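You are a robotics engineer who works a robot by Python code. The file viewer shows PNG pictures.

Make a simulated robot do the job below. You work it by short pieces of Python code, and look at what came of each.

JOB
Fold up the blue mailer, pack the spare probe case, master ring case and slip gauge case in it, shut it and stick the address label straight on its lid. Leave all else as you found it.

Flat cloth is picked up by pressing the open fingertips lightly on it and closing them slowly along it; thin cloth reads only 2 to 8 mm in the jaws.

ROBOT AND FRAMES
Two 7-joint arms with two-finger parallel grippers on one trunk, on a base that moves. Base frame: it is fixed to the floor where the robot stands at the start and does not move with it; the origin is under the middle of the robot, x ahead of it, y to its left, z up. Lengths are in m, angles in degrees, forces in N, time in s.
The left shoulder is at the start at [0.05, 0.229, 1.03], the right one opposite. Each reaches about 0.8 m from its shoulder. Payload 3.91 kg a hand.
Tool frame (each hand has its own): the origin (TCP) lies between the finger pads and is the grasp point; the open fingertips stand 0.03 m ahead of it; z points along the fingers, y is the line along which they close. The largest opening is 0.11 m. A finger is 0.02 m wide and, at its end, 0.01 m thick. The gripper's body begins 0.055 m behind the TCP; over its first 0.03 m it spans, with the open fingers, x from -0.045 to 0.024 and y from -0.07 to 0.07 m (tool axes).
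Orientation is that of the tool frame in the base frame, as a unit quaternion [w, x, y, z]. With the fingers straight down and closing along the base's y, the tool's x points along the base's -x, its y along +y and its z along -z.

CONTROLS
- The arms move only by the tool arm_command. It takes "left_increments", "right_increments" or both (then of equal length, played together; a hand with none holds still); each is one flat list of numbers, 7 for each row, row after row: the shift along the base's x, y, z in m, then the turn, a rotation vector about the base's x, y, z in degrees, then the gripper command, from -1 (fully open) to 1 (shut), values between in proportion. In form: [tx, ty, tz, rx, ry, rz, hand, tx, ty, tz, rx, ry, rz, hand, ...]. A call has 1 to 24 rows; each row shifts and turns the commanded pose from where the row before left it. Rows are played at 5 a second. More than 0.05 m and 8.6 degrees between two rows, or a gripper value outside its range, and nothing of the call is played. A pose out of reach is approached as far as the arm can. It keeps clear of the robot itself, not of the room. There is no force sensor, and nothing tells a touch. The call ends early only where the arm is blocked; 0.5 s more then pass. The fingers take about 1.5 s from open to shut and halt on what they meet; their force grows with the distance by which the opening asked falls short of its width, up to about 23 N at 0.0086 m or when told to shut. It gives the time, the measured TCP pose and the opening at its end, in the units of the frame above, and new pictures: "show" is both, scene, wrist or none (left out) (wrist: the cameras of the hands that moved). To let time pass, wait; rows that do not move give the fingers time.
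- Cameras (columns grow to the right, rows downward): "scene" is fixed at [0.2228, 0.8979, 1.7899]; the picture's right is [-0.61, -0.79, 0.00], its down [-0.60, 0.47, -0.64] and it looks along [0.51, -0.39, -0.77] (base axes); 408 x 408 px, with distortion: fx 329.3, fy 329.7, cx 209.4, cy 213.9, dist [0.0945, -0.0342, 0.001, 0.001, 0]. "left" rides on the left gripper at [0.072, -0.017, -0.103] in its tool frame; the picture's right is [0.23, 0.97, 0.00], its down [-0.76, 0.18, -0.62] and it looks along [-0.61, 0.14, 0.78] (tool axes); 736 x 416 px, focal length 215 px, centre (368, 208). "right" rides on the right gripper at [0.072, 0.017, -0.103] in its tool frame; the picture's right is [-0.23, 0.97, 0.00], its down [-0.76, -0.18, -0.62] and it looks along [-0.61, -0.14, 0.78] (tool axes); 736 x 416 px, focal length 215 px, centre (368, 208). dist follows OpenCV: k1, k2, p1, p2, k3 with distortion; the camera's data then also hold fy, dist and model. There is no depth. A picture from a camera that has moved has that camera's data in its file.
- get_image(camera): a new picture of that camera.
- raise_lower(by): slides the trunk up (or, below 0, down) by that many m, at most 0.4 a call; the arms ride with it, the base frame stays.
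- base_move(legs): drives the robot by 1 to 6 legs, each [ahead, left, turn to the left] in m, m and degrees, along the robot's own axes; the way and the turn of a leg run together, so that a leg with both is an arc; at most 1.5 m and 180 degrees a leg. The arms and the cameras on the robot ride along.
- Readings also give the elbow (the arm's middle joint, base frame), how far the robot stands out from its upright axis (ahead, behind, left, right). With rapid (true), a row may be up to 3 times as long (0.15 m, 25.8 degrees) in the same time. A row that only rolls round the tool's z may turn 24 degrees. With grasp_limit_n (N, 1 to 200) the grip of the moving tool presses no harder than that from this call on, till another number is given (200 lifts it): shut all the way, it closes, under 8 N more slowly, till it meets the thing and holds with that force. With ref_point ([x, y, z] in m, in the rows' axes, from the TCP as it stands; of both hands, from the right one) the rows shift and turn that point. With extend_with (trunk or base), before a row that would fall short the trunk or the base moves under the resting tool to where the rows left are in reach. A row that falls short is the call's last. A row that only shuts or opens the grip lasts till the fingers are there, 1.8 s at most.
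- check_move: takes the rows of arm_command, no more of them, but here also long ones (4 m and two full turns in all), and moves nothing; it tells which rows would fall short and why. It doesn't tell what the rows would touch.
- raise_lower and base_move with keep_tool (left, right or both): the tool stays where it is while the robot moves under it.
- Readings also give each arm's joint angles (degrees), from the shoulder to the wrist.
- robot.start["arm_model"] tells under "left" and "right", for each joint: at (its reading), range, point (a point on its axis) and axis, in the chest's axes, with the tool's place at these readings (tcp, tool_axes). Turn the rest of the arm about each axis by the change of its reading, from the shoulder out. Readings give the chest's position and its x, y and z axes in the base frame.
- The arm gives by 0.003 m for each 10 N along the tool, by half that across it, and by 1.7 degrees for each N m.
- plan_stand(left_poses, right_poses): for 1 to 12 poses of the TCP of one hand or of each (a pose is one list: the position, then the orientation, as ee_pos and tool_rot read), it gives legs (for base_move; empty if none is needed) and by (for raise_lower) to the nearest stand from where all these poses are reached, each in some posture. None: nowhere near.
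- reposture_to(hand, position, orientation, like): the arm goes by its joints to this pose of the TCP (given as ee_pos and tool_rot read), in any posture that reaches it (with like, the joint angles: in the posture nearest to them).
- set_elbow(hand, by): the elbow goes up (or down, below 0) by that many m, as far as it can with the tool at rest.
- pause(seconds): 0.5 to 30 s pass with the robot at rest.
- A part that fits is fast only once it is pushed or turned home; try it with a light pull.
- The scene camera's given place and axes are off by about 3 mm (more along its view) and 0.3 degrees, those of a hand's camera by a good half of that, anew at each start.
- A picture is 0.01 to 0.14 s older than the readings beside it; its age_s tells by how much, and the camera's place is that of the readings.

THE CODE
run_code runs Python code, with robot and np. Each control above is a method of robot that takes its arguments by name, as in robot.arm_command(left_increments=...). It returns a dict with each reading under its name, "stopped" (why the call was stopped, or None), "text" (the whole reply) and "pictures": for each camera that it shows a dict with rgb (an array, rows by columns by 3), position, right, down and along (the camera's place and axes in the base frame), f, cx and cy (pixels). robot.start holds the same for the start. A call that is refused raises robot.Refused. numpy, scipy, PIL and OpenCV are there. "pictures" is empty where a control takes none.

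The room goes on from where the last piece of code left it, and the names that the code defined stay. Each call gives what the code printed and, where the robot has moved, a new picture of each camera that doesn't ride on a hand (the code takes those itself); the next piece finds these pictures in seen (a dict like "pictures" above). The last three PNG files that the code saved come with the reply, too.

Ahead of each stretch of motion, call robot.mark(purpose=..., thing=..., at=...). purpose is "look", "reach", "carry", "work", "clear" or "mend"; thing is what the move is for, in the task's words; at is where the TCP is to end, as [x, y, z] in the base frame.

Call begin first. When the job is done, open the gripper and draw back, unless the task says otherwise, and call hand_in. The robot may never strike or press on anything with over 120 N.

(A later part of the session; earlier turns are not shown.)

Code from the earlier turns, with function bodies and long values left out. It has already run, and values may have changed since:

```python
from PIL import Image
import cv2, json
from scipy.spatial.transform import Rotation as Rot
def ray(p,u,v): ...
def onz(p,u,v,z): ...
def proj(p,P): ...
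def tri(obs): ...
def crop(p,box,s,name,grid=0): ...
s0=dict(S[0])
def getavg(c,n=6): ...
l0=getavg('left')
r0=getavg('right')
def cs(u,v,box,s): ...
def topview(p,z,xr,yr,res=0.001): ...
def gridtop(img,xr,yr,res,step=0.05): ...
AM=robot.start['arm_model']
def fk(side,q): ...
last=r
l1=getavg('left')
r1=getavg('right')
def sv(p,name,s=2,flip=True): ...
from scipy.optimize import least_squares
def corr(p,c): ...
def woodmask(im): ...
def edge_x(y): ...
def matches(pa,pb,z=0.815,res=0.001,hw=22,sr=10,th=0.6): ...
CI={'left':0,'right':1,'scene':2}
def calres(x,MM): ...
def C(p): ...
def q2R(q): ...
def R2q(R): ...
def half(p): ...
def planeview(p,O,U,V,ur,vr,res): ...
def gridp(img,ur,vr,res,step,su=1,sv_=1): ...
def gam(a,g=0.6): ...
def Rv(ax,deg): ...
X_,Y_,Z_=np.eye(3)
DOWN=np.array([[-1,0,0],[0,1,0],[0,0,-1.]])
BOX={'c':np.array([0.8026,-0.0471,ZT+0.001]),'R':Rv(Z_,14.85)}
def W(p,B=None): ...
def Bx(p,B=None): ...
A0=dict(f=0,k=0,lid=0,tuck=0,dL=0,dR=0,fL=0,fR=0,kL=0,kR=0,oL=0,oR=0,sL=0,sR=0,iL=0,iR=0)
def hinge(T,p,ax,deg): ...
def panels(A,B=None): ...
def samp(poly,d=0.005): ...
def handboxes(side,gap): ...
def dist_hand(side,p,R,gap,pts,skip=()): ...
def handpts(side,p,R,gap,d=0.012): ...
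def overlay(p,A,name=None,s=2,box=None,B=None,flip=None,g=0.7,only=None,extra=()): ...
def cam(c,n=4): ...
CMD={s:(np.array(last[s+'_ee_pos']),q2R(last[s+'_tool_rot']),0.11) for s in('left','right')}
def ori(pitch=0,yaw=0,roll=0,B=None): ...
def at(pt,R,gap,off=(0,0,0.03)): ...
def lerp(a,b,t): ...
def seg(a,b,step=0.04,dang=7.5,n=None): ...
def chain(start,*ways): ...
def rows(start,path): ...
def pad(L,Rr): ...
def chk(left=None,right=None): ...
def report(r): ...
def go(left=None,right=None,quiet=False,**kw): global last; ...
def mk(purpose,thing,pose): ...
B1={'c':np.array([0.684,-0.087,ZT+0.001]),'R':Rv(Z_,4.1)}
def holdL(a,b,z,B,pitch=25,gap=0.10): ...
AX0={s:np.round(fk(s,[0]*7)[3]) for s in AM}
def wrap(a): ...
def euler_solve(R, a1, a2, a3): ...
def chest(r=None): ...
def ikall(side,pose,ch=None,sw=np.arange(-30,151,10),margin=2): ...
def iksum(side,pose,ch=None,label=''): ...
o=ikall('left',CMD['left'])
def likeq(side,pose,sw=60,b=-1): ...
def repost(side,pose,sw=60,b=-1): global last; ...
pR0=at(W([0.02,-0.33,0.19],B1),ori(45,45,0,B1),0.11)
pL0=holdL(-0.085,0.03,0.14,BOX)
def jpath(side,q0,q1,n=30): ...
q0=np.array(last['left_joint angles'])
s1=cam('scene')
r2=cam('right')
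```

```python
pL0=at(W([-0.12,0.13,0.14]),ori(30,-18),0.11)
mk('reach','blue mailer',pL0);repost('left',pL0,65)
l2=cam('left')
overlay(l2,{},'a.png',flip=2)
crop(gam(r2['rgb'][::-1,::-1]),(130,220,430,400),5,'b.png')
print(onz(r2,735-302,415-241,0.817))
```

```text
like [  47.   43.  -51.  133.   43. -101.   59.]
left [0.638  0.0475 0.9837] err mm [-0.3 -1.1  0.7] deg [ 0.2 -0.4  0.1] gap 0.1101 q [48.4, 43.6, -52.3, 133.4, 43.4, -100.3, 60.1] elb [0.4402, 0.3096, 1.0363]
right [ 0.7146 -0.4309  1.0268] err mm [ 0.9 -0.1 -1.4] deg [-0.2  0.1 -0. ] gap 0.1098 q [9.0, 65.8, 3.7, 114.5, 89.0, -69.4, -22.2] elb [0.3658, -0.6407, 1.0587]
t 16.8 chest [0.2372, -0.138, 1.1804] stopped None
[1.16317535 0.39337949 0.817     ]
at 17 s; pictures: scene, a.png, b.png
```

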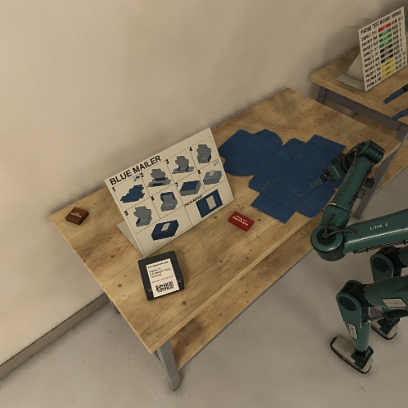

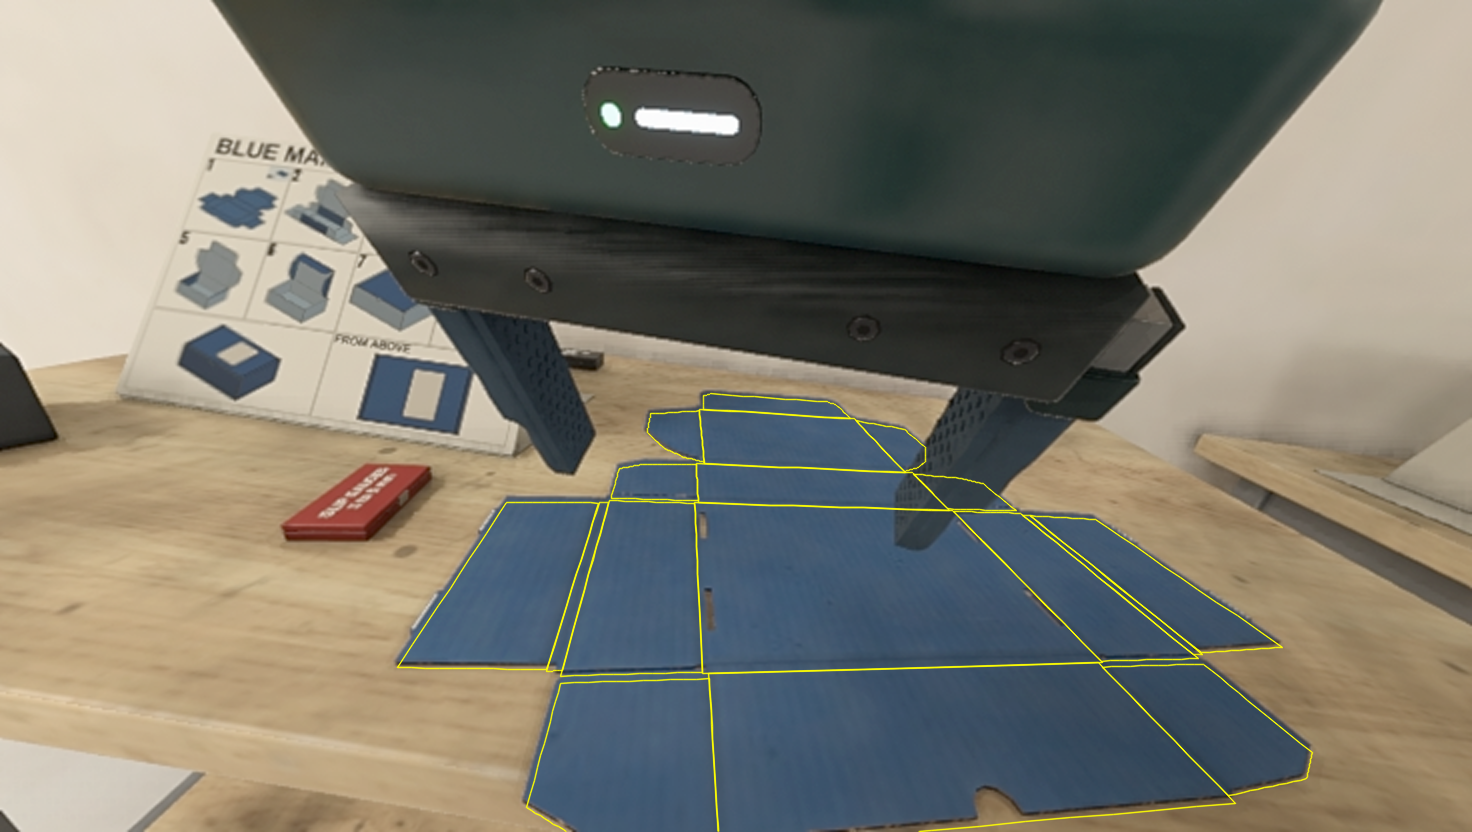

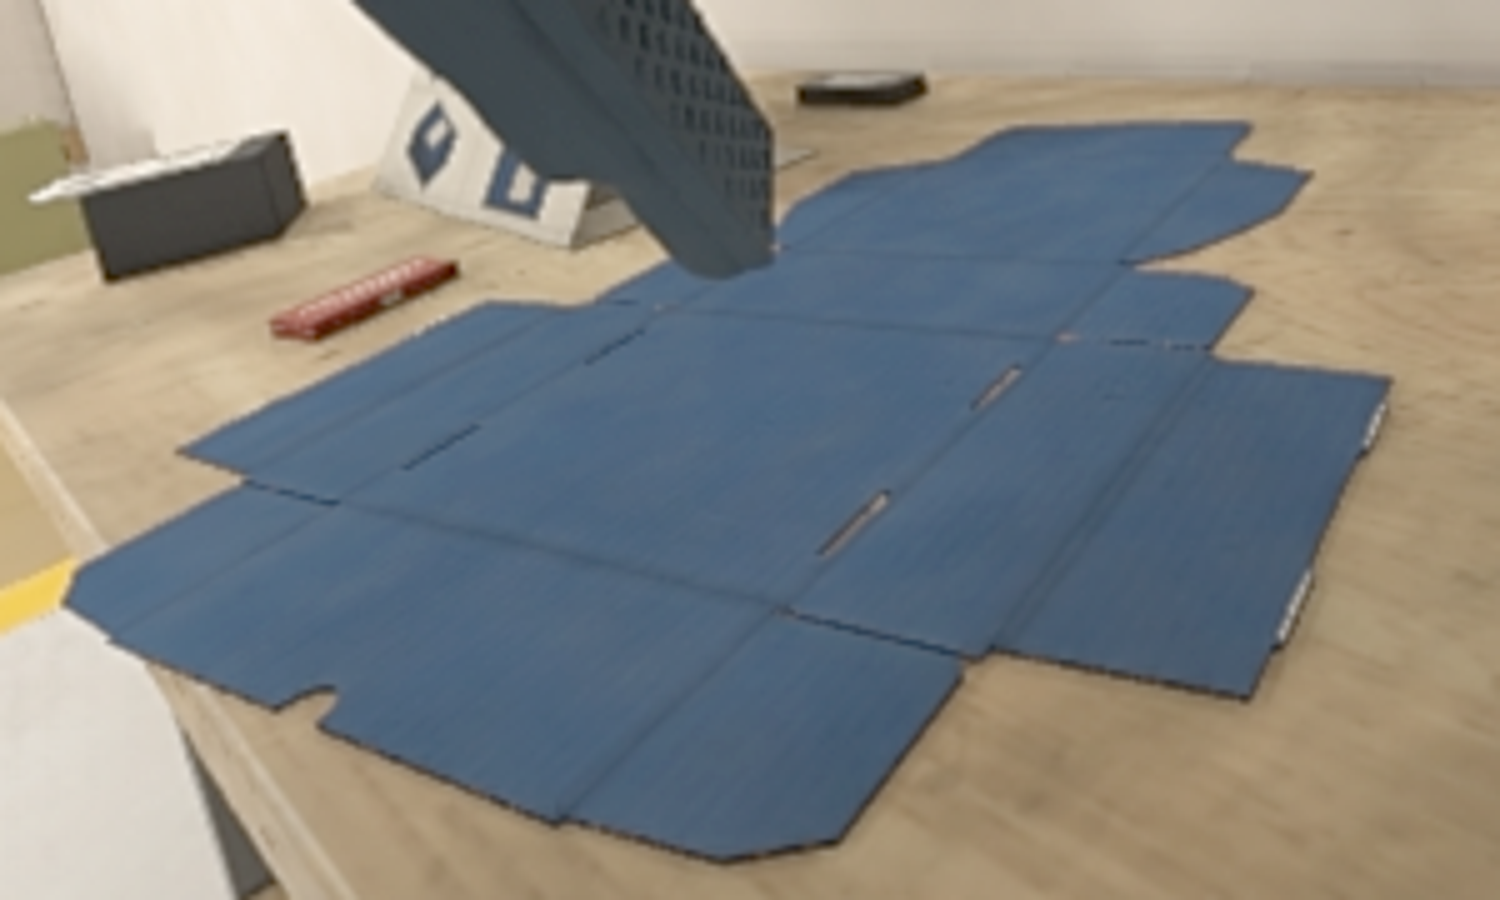

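```python
def matches(pa,pb,z=0.818,res=0.001,hw=20,sr=9,th=0.65):
    xr=(0.55,1.33);yr=(-0.56,0.88)
    A=topview(pa,z,xr,yr,res);B=topview(pb,z,xr,yr,res)
    def hp(a):
        g=a.astype(np.float32).mean(2);return cv2.GaussianBlur(g,(0,0),1.5)-cv2.GaussianBlur(g,(0,0),7)
    a,b=hp(A),hp(B);ma,mb=woodmask(A),woodmask(B);out=[];m=hw+sr
    for r in range(m,a.shape[0]-m,20):
        for c in range(m,a.shape[1]-m,20):
            x=xr[1]-r*res;y=yr[1]-c*res
            if x<edge_x(y)+0.04 or x>edge_x(y)+0.62: continue
            if ma[r-m:r+m,c-m:c+m].mean()<0.97 or mb[r-m:r+m,c-m:c+m].mean()<0.97: continue
            R=cv2.matchTemplate(b[r-m:r+m+1,c-m:c+m+1],a[r-hw:r+hw+1,c-hw:c+hw+1],cv2.TM_CCOEFF_NORMED)
            i,j=np.unravel_index(R.argmax(),R.shape)
            if R.max()<th or min(i,j)==0 or max(i,j)==2*sr: continue
            ci=R[i-1,j]-2*R[i,j]+R[i+1,j];cj=R[i,j-1]-2*R[i,j]+R[i,j+1]
            if -cj<0.015 or -ci<0.015: continue
            di=i-sr+0.5*(R[i-1,j]-R[i+1,j])/ci;dj=j-sr+0.5*(R[i,j-1]-R[i,j+1])/cj
            out.append((proj(pa,[x,y,z])[0],proj(pb,[x-di*res,y-dj*res,z])[0]))
    return np.array(out)
def rays(p,uv):
    if 'dist' in p:
        K=np.array([[p['f'],0,p['cx']],[0,p['fy'],p['cy']],[0,0,1]]);xy=cv2.undistortPoints(np.array(uv,float).reshape(-1,1,2),K,np.array(p['dist']))[:,0]
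    else: xy=(np.array(uv)-[p['cx'],p['cy']])/p['f']
    return p['along']+np.outer(xy[:,0],p['right'])+np.outer(xy[:,1],p['down'])
def onzs(p,uv,z): d=rays(p,uv);return p['position']+d*((z-p['position'][2])/d[:,2])[:,None]
def calib(V):
    PR=[]
    for i in range(len(V)):
        for j in range(i):
            m=matches(V[i],V[j])
            if len(m)>4: PR.append((i,j,m))
    print([(i,j,len(m)) for i,j,m in PR])
    sg=np.array(([0.0015]*3+[np.radians(0.15)]*3)*2+[0.003,0.003,0.005]+[np.radians(0.3)]*3);sp=np.tile([0.0005]*3+[np.radians(0.1)]*3,len(V))
    def f(x):
        Q=[corr(p,x[6*CI[p['cam']]:][:6]+(x[19+6*i:][:6] if p['cam']!='scene' else 0)) for i,p in enumerate(V)];res=[]
        for i,j,m in PR:
            Pa=onzs(Q[i],m[:,0],x[18]);Pb=onzs(Q[j],m[:,1],x[18])
            w=np.maximum(*[np.linalg.norm(Pa-Q[k]['position'],axis=1)**2/(Q[k]['position'][2]-x[18])/Q[k]['f'] for k in(i,j)])*0.4
            res.append((((Pa-Pb)[:,:2])/w[:,None]).ravel()*min(1,np.sqrt(25/len(m))))
        return np.r_[np.concatenate(res),x[:18]/sg,x[19:]/sp]
    s=least_squares(f,np.r_[np.zeros(18),0.818,np.zeros(6*len(V))],loss='soft_l1',f_scale=2,x_scale=0.001)
    cov=np.linalg.inv(s.jac.T@s.jac)
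    print(np.round(s.x[:18].reshape(3,6)*[1000,1000,1000,57.3,57.3,57.3],2),'z',s.x[18],np.sqrt(cov[18,18]));return s.x[:19]
VIEWS=[s0,l0,r0,l1,r1,l2,r2]
CAL=calib(VIEWS)
```

```text
[(1, 0, 115), (2, 0, 54), (3, 0, 317), (3, 1, 60), (3, 2, 30), (4, 0, 194), (4, 1, 7), (4, 2, 61), (4, 3, 160), (5, 0, 189), (5, 1, 18), (5, 2, 31), (5, 3, 193), (5, 4, 111), (6, 0, 246), (6, 1, 20), (6, 3, 209), (6, 4, 65), (6, 5, 145)]
[[-0.94 -0.01 -1.94 -0.04 -0.11 -0.  ]
 [ 0.67 -0.49  1.02 -0.02  0.01 -0.01]
 [ 0.48  0.39 -0.35  0.11  0.05  0.07]] z 0.8213303520877822 0.0010760221337307414
at 17 s; pictures: none, as the robot has not moved
```

```python
ZT=0.8213
BOX['c'][2]=ZT+0.002;B1['c'][2]=ZT+0.002
def cam(c,n=4):
    p=getavg(c,n);p['cam']=c;half(p);return C(p)
def flatview(p,B,A={},ur=(-0.32,0.32),vr=(-0.41,0.2),res=0.0005,z=0):
    im=gridp(gam(planeview(p,W([0,0,z],B),-B['R'][:,1],-B['R'][:,0],ur,vr,res)),ur,vr,res,0.02,-1,-1)
    if A is not None:
      for n,poly in panels(A,B).items():
        q=Bx(poly,B);cv2.polylines(im,[np.round(np.stack([(-q[:,1]-ur[0])/res,(-q[:,0]-vr[0])/res],1)).astype(np.int32)],True,(255,80,80),1)
    return im
Image.fromarray(flatview(C(l2),BOX,res=0.0004)).save('a.png')
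Image.fromarray(flatview(C(r2),BOX,res=0.0004)).save('b.png')
ur=(-0.35,0.35);vr=(0.0,0.09)
Image.fromarray(np.vstack([flatview(C(p),B1,None,ur,vr,0.0004,-0.002) for p in(l1,r1,l2,r2)])).save('c.png')
```

```text
at 17 s; pictures: a.png, b.png, c.png
```

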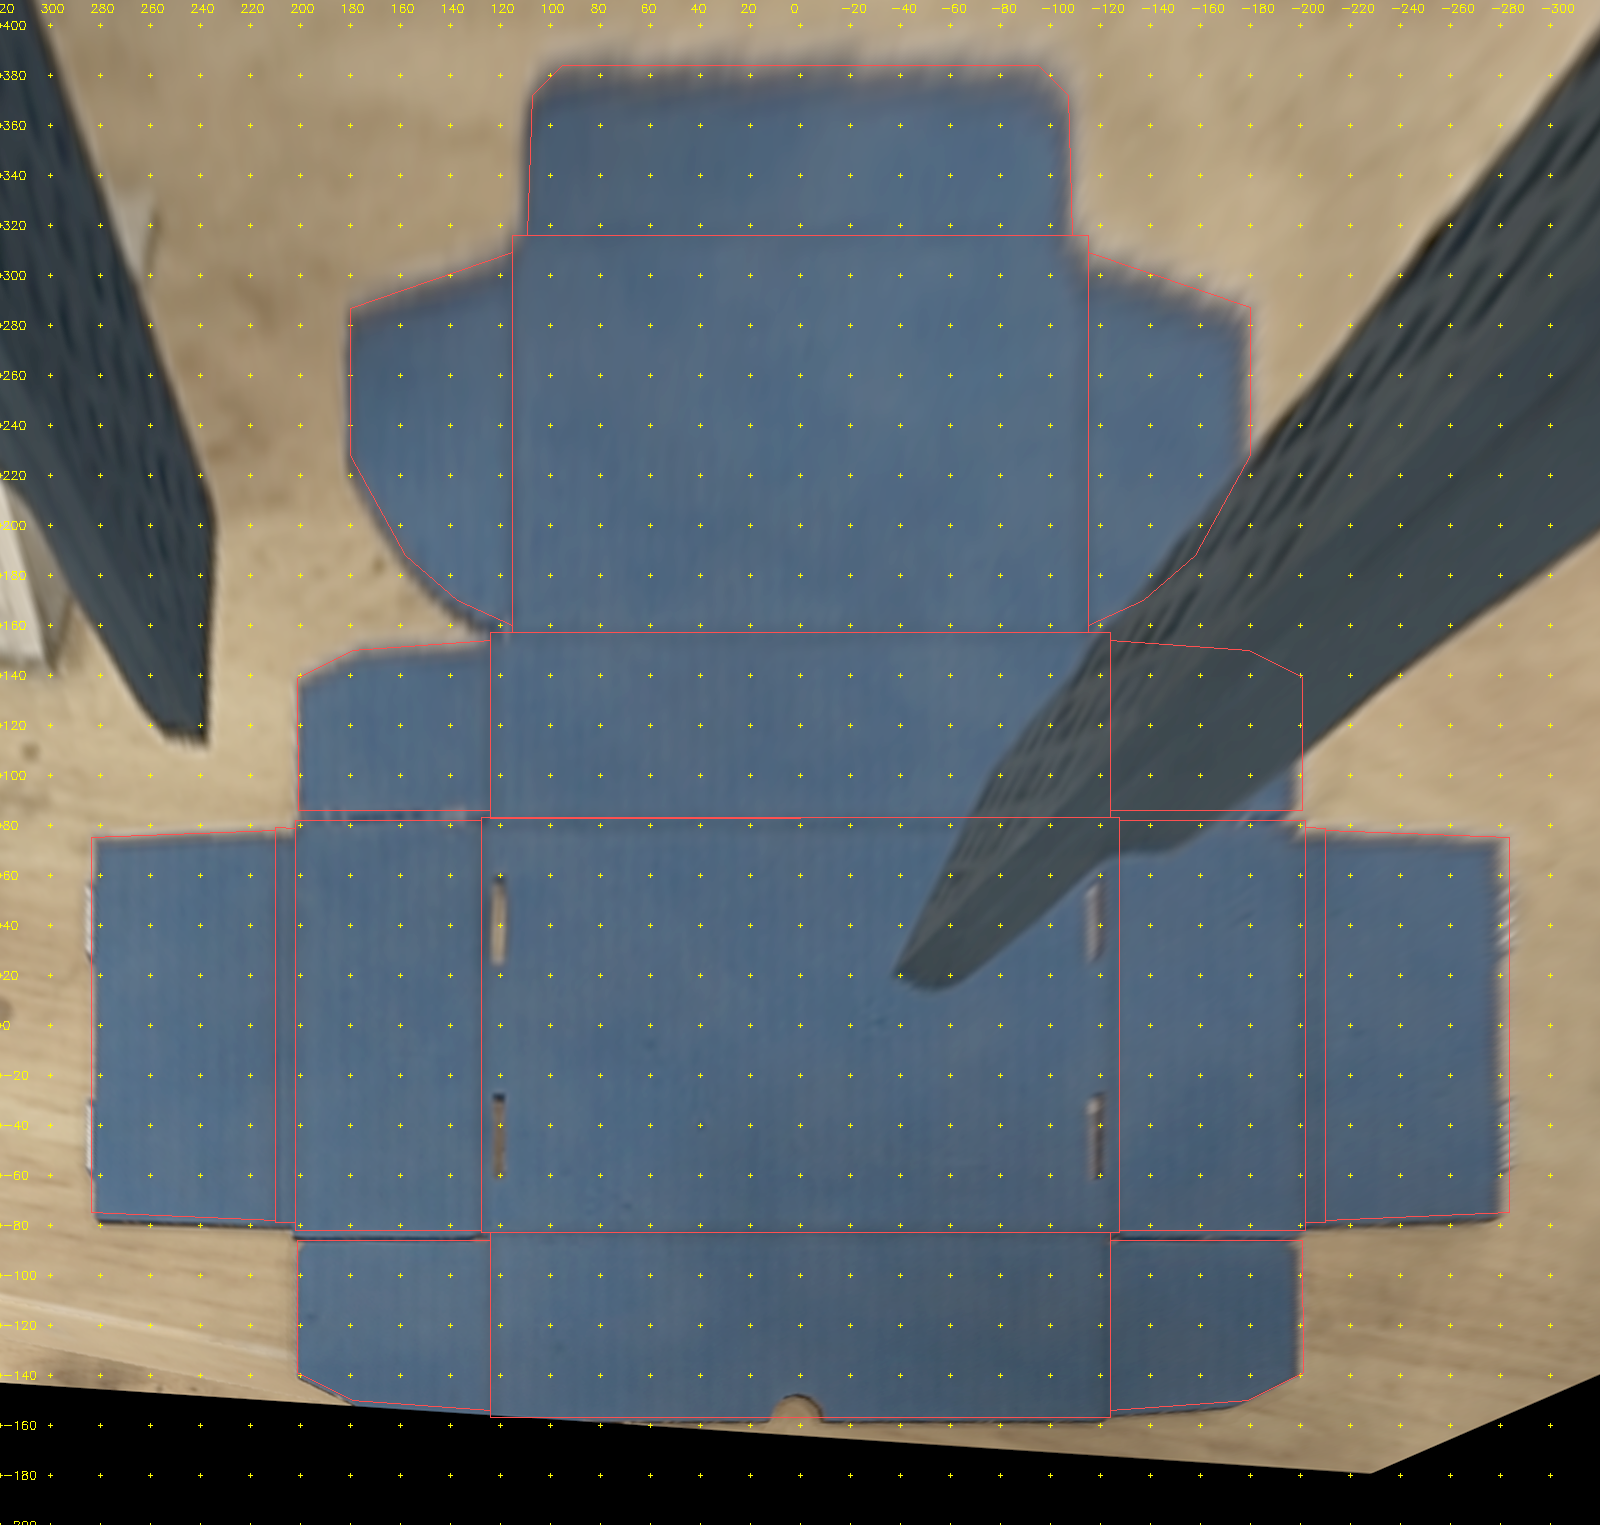

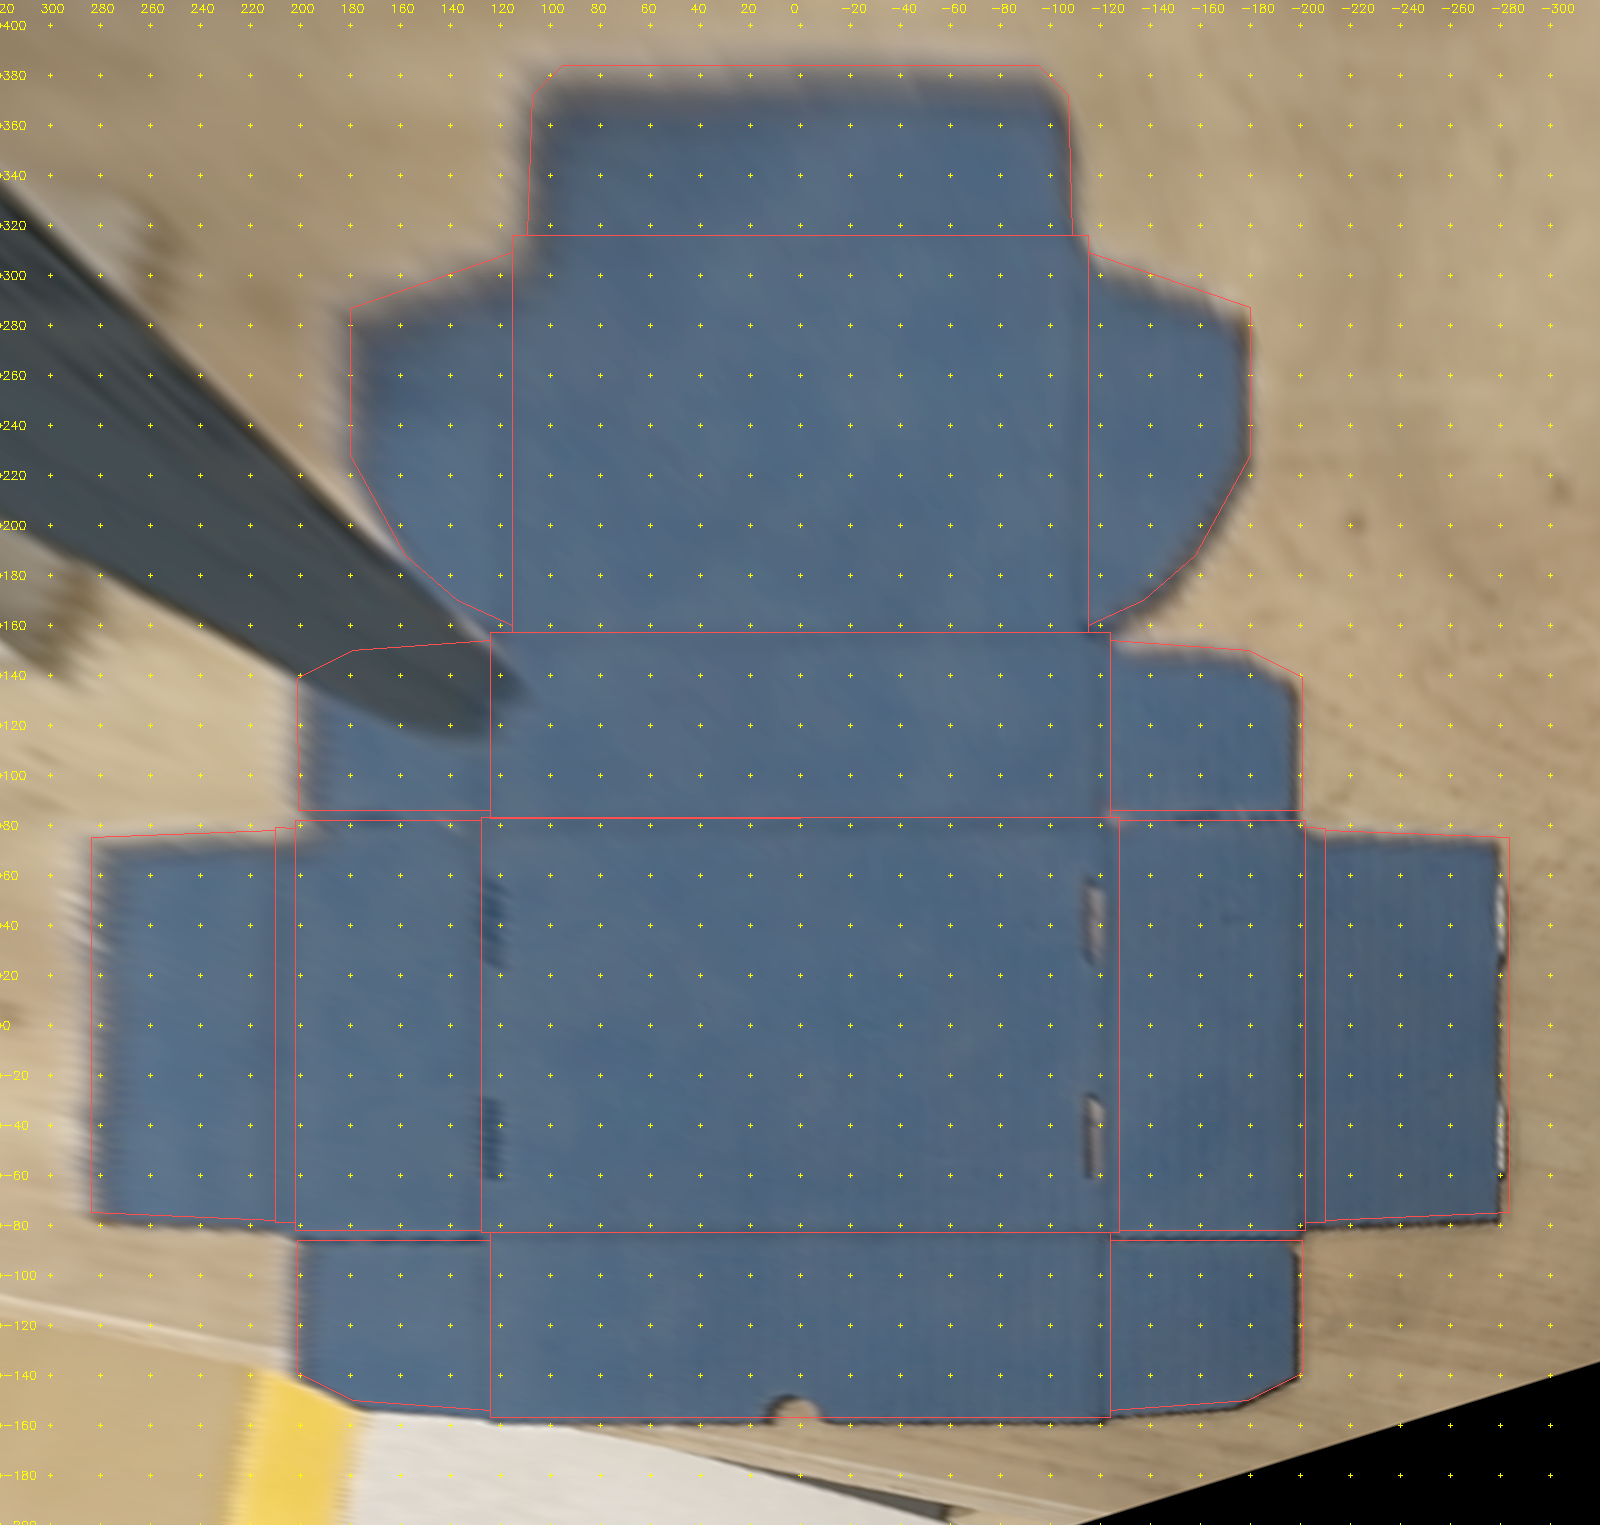

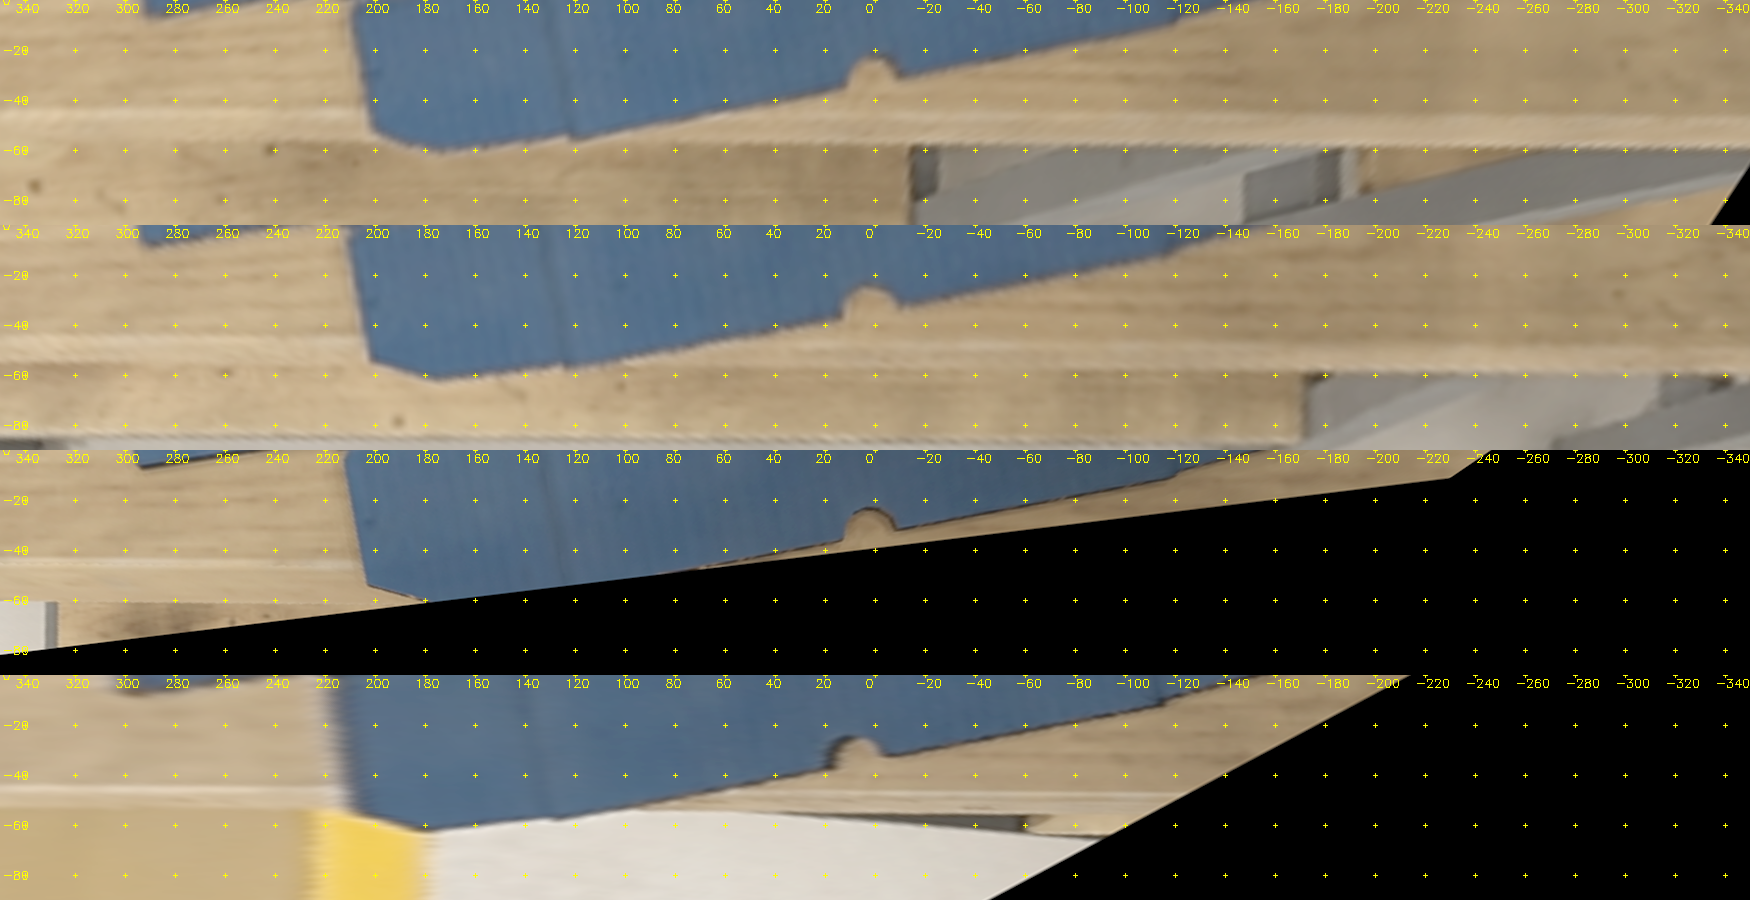

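```python
BOX['c']=W([-0.0015,0.001,0])
B1={'c':np.array([0.680,-0.0873,ZT+0.002]),'R':Rv(Z_,3.85)}
h0=holdL(-0.070,0.02,-0.004,BOX)
p=chain(CMD['left'],holdL(-0.072,0.025,0.03,BOX),(holdL(-0.070,0.02,0.008,BOX),0.012),(h0,0.004))
chk(left=p+chain(h0,holdL(-0.070,0.02,-0.004,B1),holdL(-0.068,0.02,-0.014,B1),holdL(0,0.02,0,B1,30)))
mk('reach','blue mailer',h0)
go(left=p)
l3=cam('left');overlay(l3,{},'a.png',flip=2)
```

```text
every row is in reach
left [ 0.7253 -0.0469  0.8544] err mm [ 0.7 -0.8  3.7] deg [ 0.1 -0.4  0.2] gap 0.0996 q [47.1, 17.0, -65.2, 95.7, 25.1, -94.1, 72.8] elb [0.4926, 0.183, 0.9806]
right [ 0.7137 -0.4297  1.0274] err mm [ 0.   1.1 -0.8] deg [-0.2  0.1 -0. ] gap 0.1098 q [9.0, 65.8, 3.7, 114.5, 89.1, -69.4, -22.1] elb [0.3658, -0.6407, 1.0587]
t 19.1 chest [0.2358, -0.1376, 1.1806] stopped None
at 19 s; pictures: scene, a.png
```

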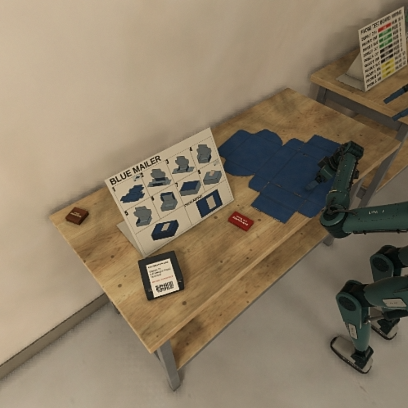

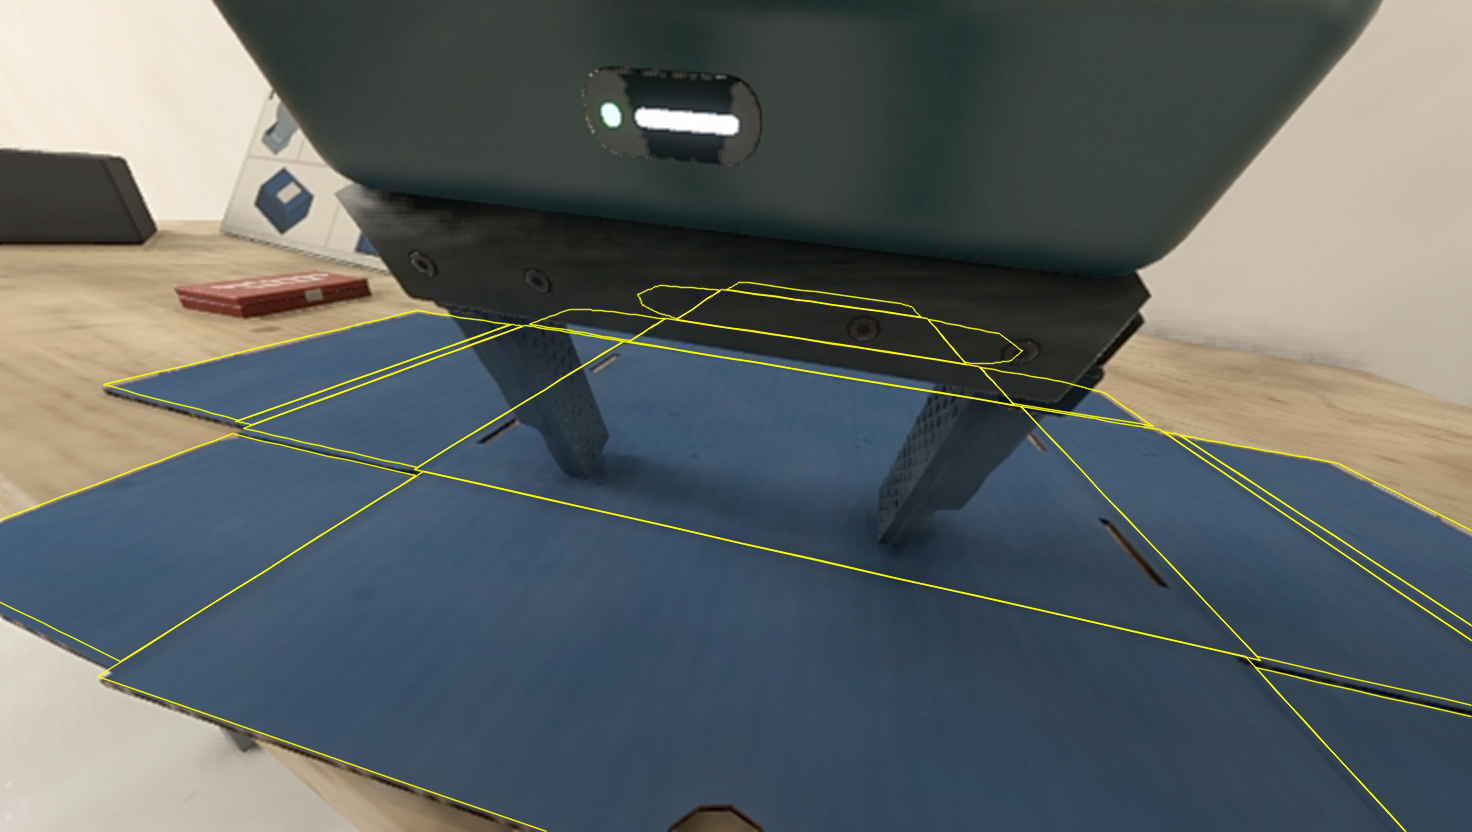

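```python
h1=holdL(-0.070,0.02,-0.004,B1)
mk('carry','blue mailer',h1)
go(left=seg(CMD['left'],h1,0.009))
def look(A={},B=None,sb=(200,80,400,260),ov=True):
    global vs_,vl,vr_
    vs_=cam('scene',8);vl=cam('left');vr_=cam('right')
    A=A if ov else None
    overlay(vs_,A,'a.png',s=6,box=sb,B=B);overlay(vl,A,'b.png',flip=2,B=B);overlay(vr_,A,'c.png',flip=2,B=B)
look({},B1)
```

```text
left [ 0.6076 -0.0718  0.8536] err mm [2.4 0.5 2.9] deg [ 0.2 -0.3  0.2] gap 0.0997 q [40.3, 21.9, -73.4, 118.6, 21.0, -100.9, 77.4] elb [0.4545, 0.2082, 0.9599]
right [ 0.714  -0.4299  1.0275] err mm [ 0.3  0.9 -0.7] deg [-0.2  0.1 -0. ] gap 0.1098 q [9.0, 65.8, 3.7, 114.5, 89.1, -69.4, -22.2] elb [0.367, -0.6394, 1.0589]
t 22.3 chest [0.2363, -0.1376, 1.1811] stopped None
at 22 s; pictures: scene, a.png, b.png, c.png
```

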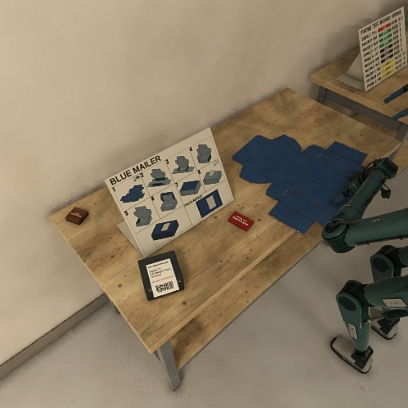

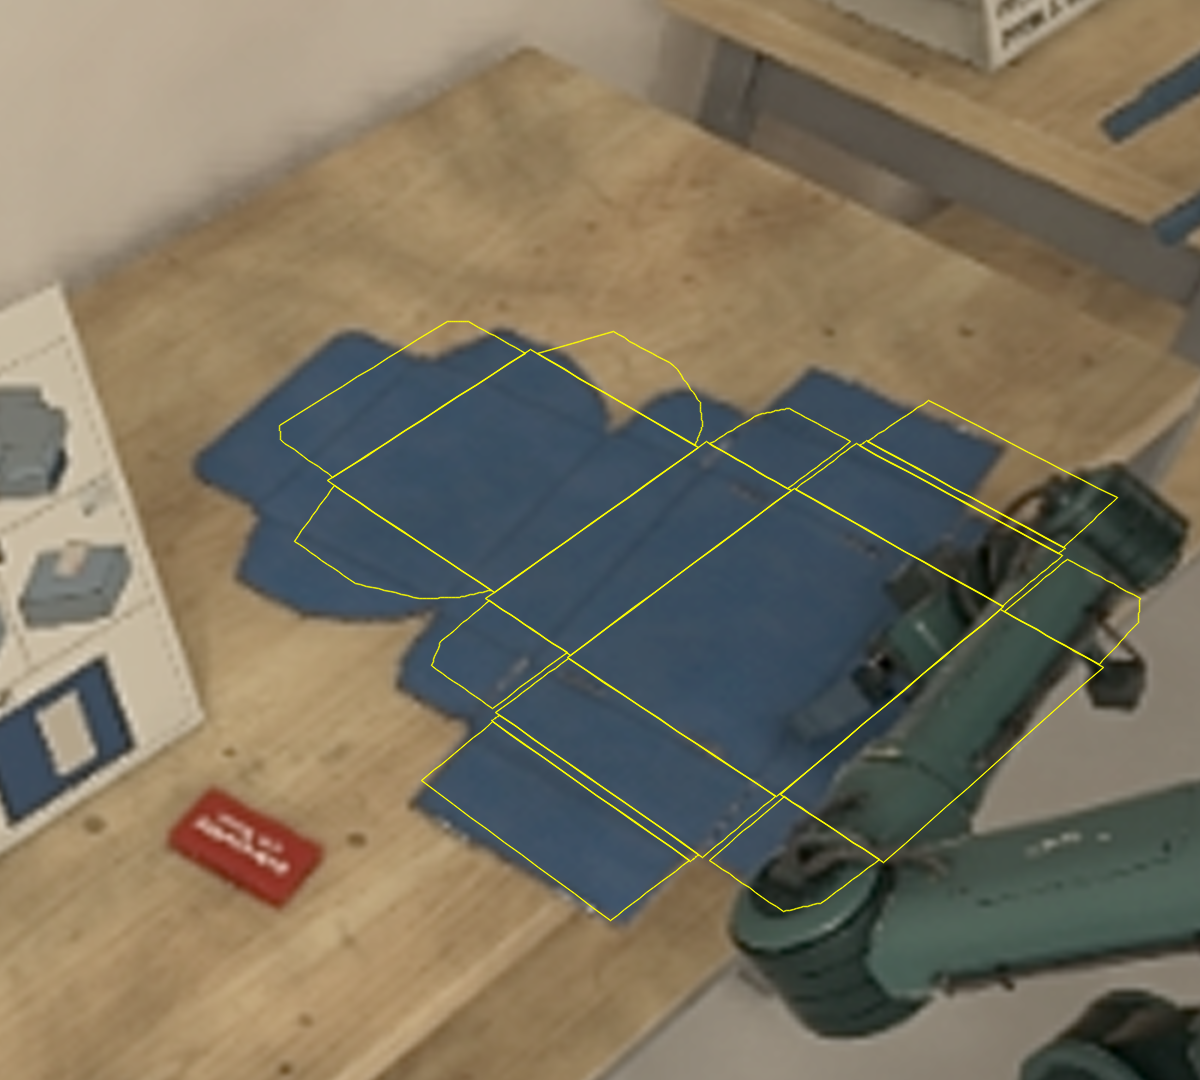

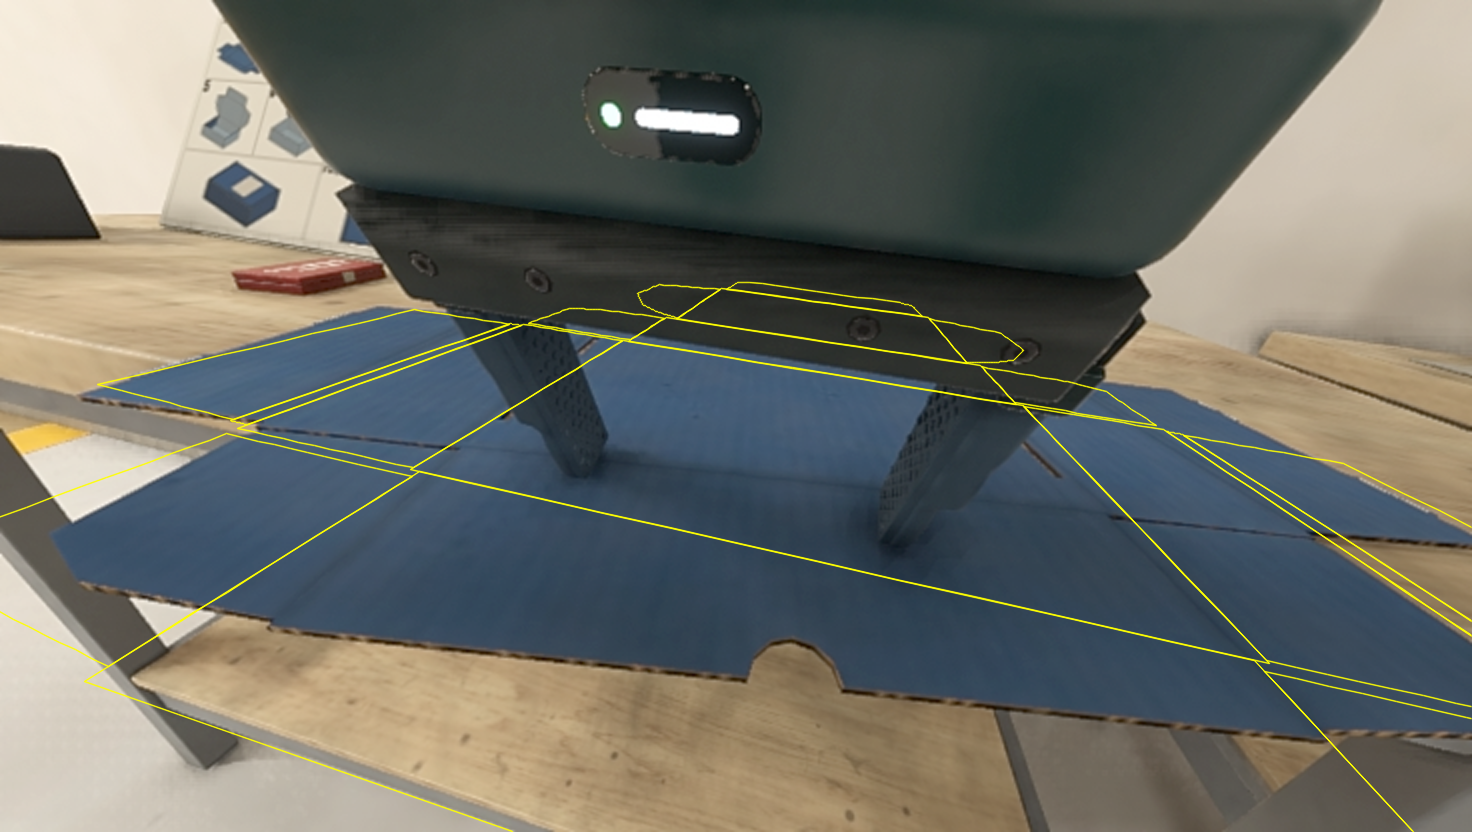

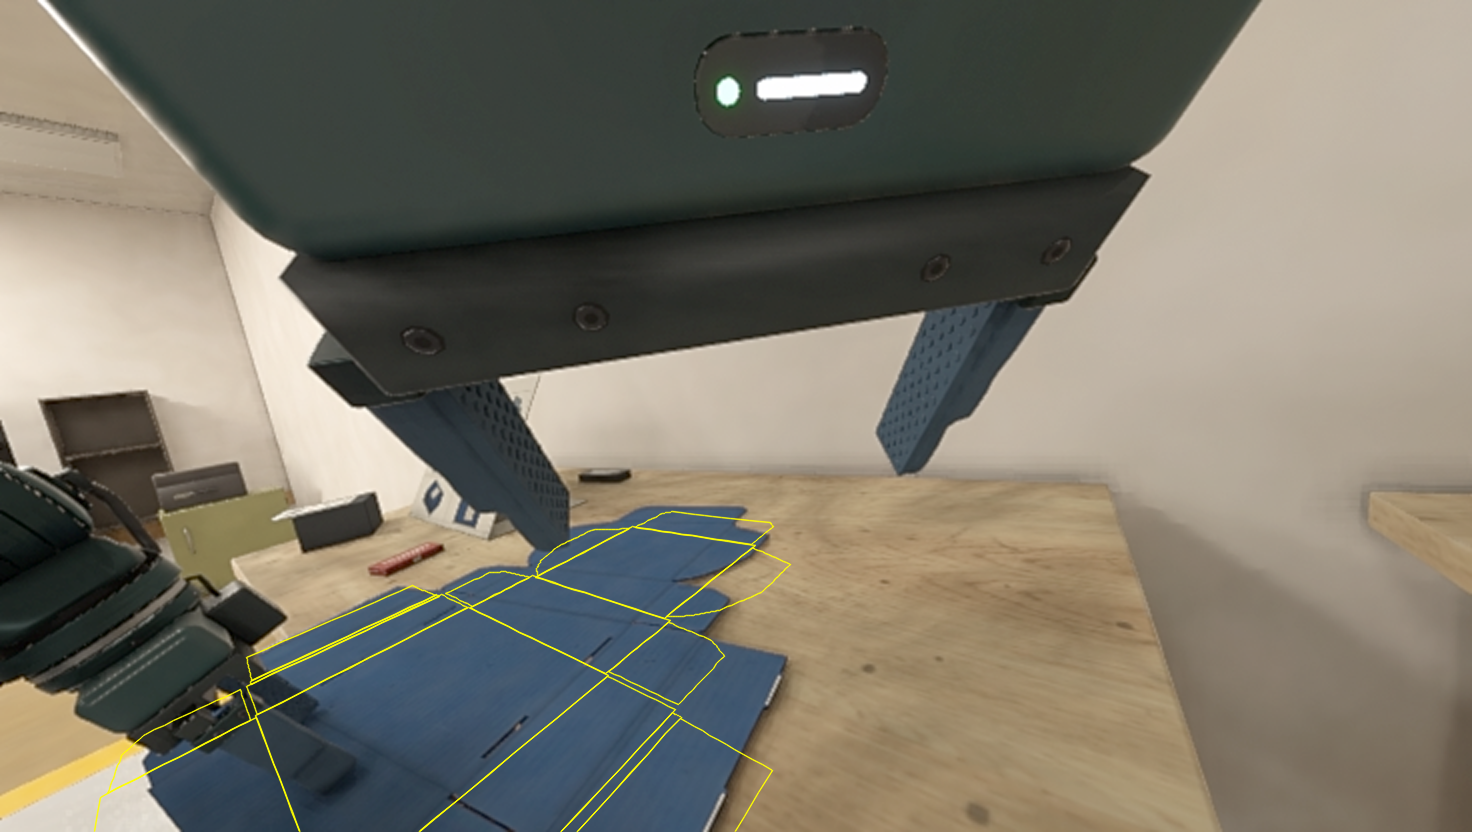

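```python
def hp_(X,Y,s=2): return (735-(X-0.5*(s-1))/s,415-(Y-0.5*(s-1))/s)
def sp_(X,Y,s=6,b=(200,80)): return (b[0]+(X+0.5)/s-0.5,b[1]+(Y+0.5)/s-0.5)
def mkB(x,y,yaw,z=None,pit=0,rol=0): return {'c':np.array([x,y,ZT+0.002 if z is None else z]),'R':Rv(Z_,yaw)@Rv(Y_,-pit)@Rv(X_,rol)}
def fit(obs,B,A,free,pose='xyw'):
    yaw=np.degrees(np.arctan2(B['R'][1,0],B['R'][0,0]))
    P0=dict(x=B['c'][0],y=B['c'][1],w=yaw,z=B['c'][2],p=0,r=0);keys=list(pose)
    def un(v):
        P={**P0,**dict(zip(keys,v))};AA={**A0,**A,**dict(zip(free,v[len(keys):]))}
        return (mkB(P['x'],P['y'],P['w'],P['z'],P['p'],P['r']) if keys else B),AA
    def f(v):
        BB,AA=un(v);PP=panels(AA,BB);o=[]
        for p,n,i,uv in obs:
            if isinstance(i,tuple):
                a,b=proj(p,PP[n][list(i)]);d=(b-a)/np.linalg.norm(b-a);o+=[(uv[0]-a[0])*d[1]-(uv[1]-a[1])*d[0],0]
            else: o+=list(proj(p,PP[n][i])[0]-uv)
        return np.array(o)
    v0=np.array([P0[k] for k in keys]+[{**A0,**A}[k] for k in free],float)
    s=least_squares(f,v0,x_scale=np.array([0.001 if k in'xyz' else 0.5 for k in keys]+[1]*len(free)),loss='soft_l1')
    print(dict(zip(keys+list(free),np.round(s.x,4).tolist())),'res',np.round(np.linalg.norm(s.fun.reshape(-1,2),axis=1),1).tolist());return un(s.x)
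obs=[(vl,'iL',3,hp_(80,397)),(vl,'f',2,hp_(272,627)),(vl,'base',3,hp_(458,448)),(vl,'base',0,hp_(1112,517)),(vl,'f',1,hp_(1325,740)),(vl,'iR',2,hp_(1168,391)),(vr_,'iR',2,hp_(787,656)),
 (vs_,'iR',2,sp_(812,367)),(vs_,'iR',3,sp_(1006,449)),(vs_,'iL',2,sp_(408,802)),(vs_,'iL',3,sp_(622,925)),(vs_,'dL',4,sp_(236,577)),(vs_,'dR',4,sp_(497,328))]
Bn,An=fit(obs,B1,{},['f'],'xywzpr')
Bn,An=fit(obs,B1,{},['f'],'xyw')
look(An,Bn)
for y in(-1,1): q=np.array(last['left_ee_pos'])+q2R(last['left_tool_rot'])@[0.01,0.055*y,0.03];print(Bx(q,Bn),Bx(q,B1))
print(Bx(panels(An,Bn)['base'],B1))
```

```text
{'x': 0.7172, 'y': -0.0688, 'w': 13.0487, 'z': 0.8222, 'p': 0.8441, 'r': -0.2812, 'f': -2.5466} res [0.4, 0.2, 2.4, 1.5, 0.8, 1.5, 2.4, 0.5, 0.9, 1.1, 1.3, 1.3, 0.6]
{'x': 0.7171, 'y': -0.0693, 'w': 13.1472, 'f': -5.1274} res [5.0, 0.5, 3.8, 3.4, 0.2, 1.7, 3.0, 0.6, 1.0, 0.9, 0.5, 1.1, 0.2]
[-0.11213998 -0.03233851 -0.00124056] [-0.06723154 -0.03457796 -0.00124056]
[-0.09470747  0.07627099 -0.00094813] [-0.06757445  0.07542112 -0.00094813]
[[-0.02310052 -0.12378167  0.        ]
 [ 0.14071885 -0.09696352  0.        ]
 [ 0.09952229  0.15468672  0.        ]
 [-0.06429708  0.12786857  0.        ]]
at 22 s; pictures: a.png, b.png, c.png
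```

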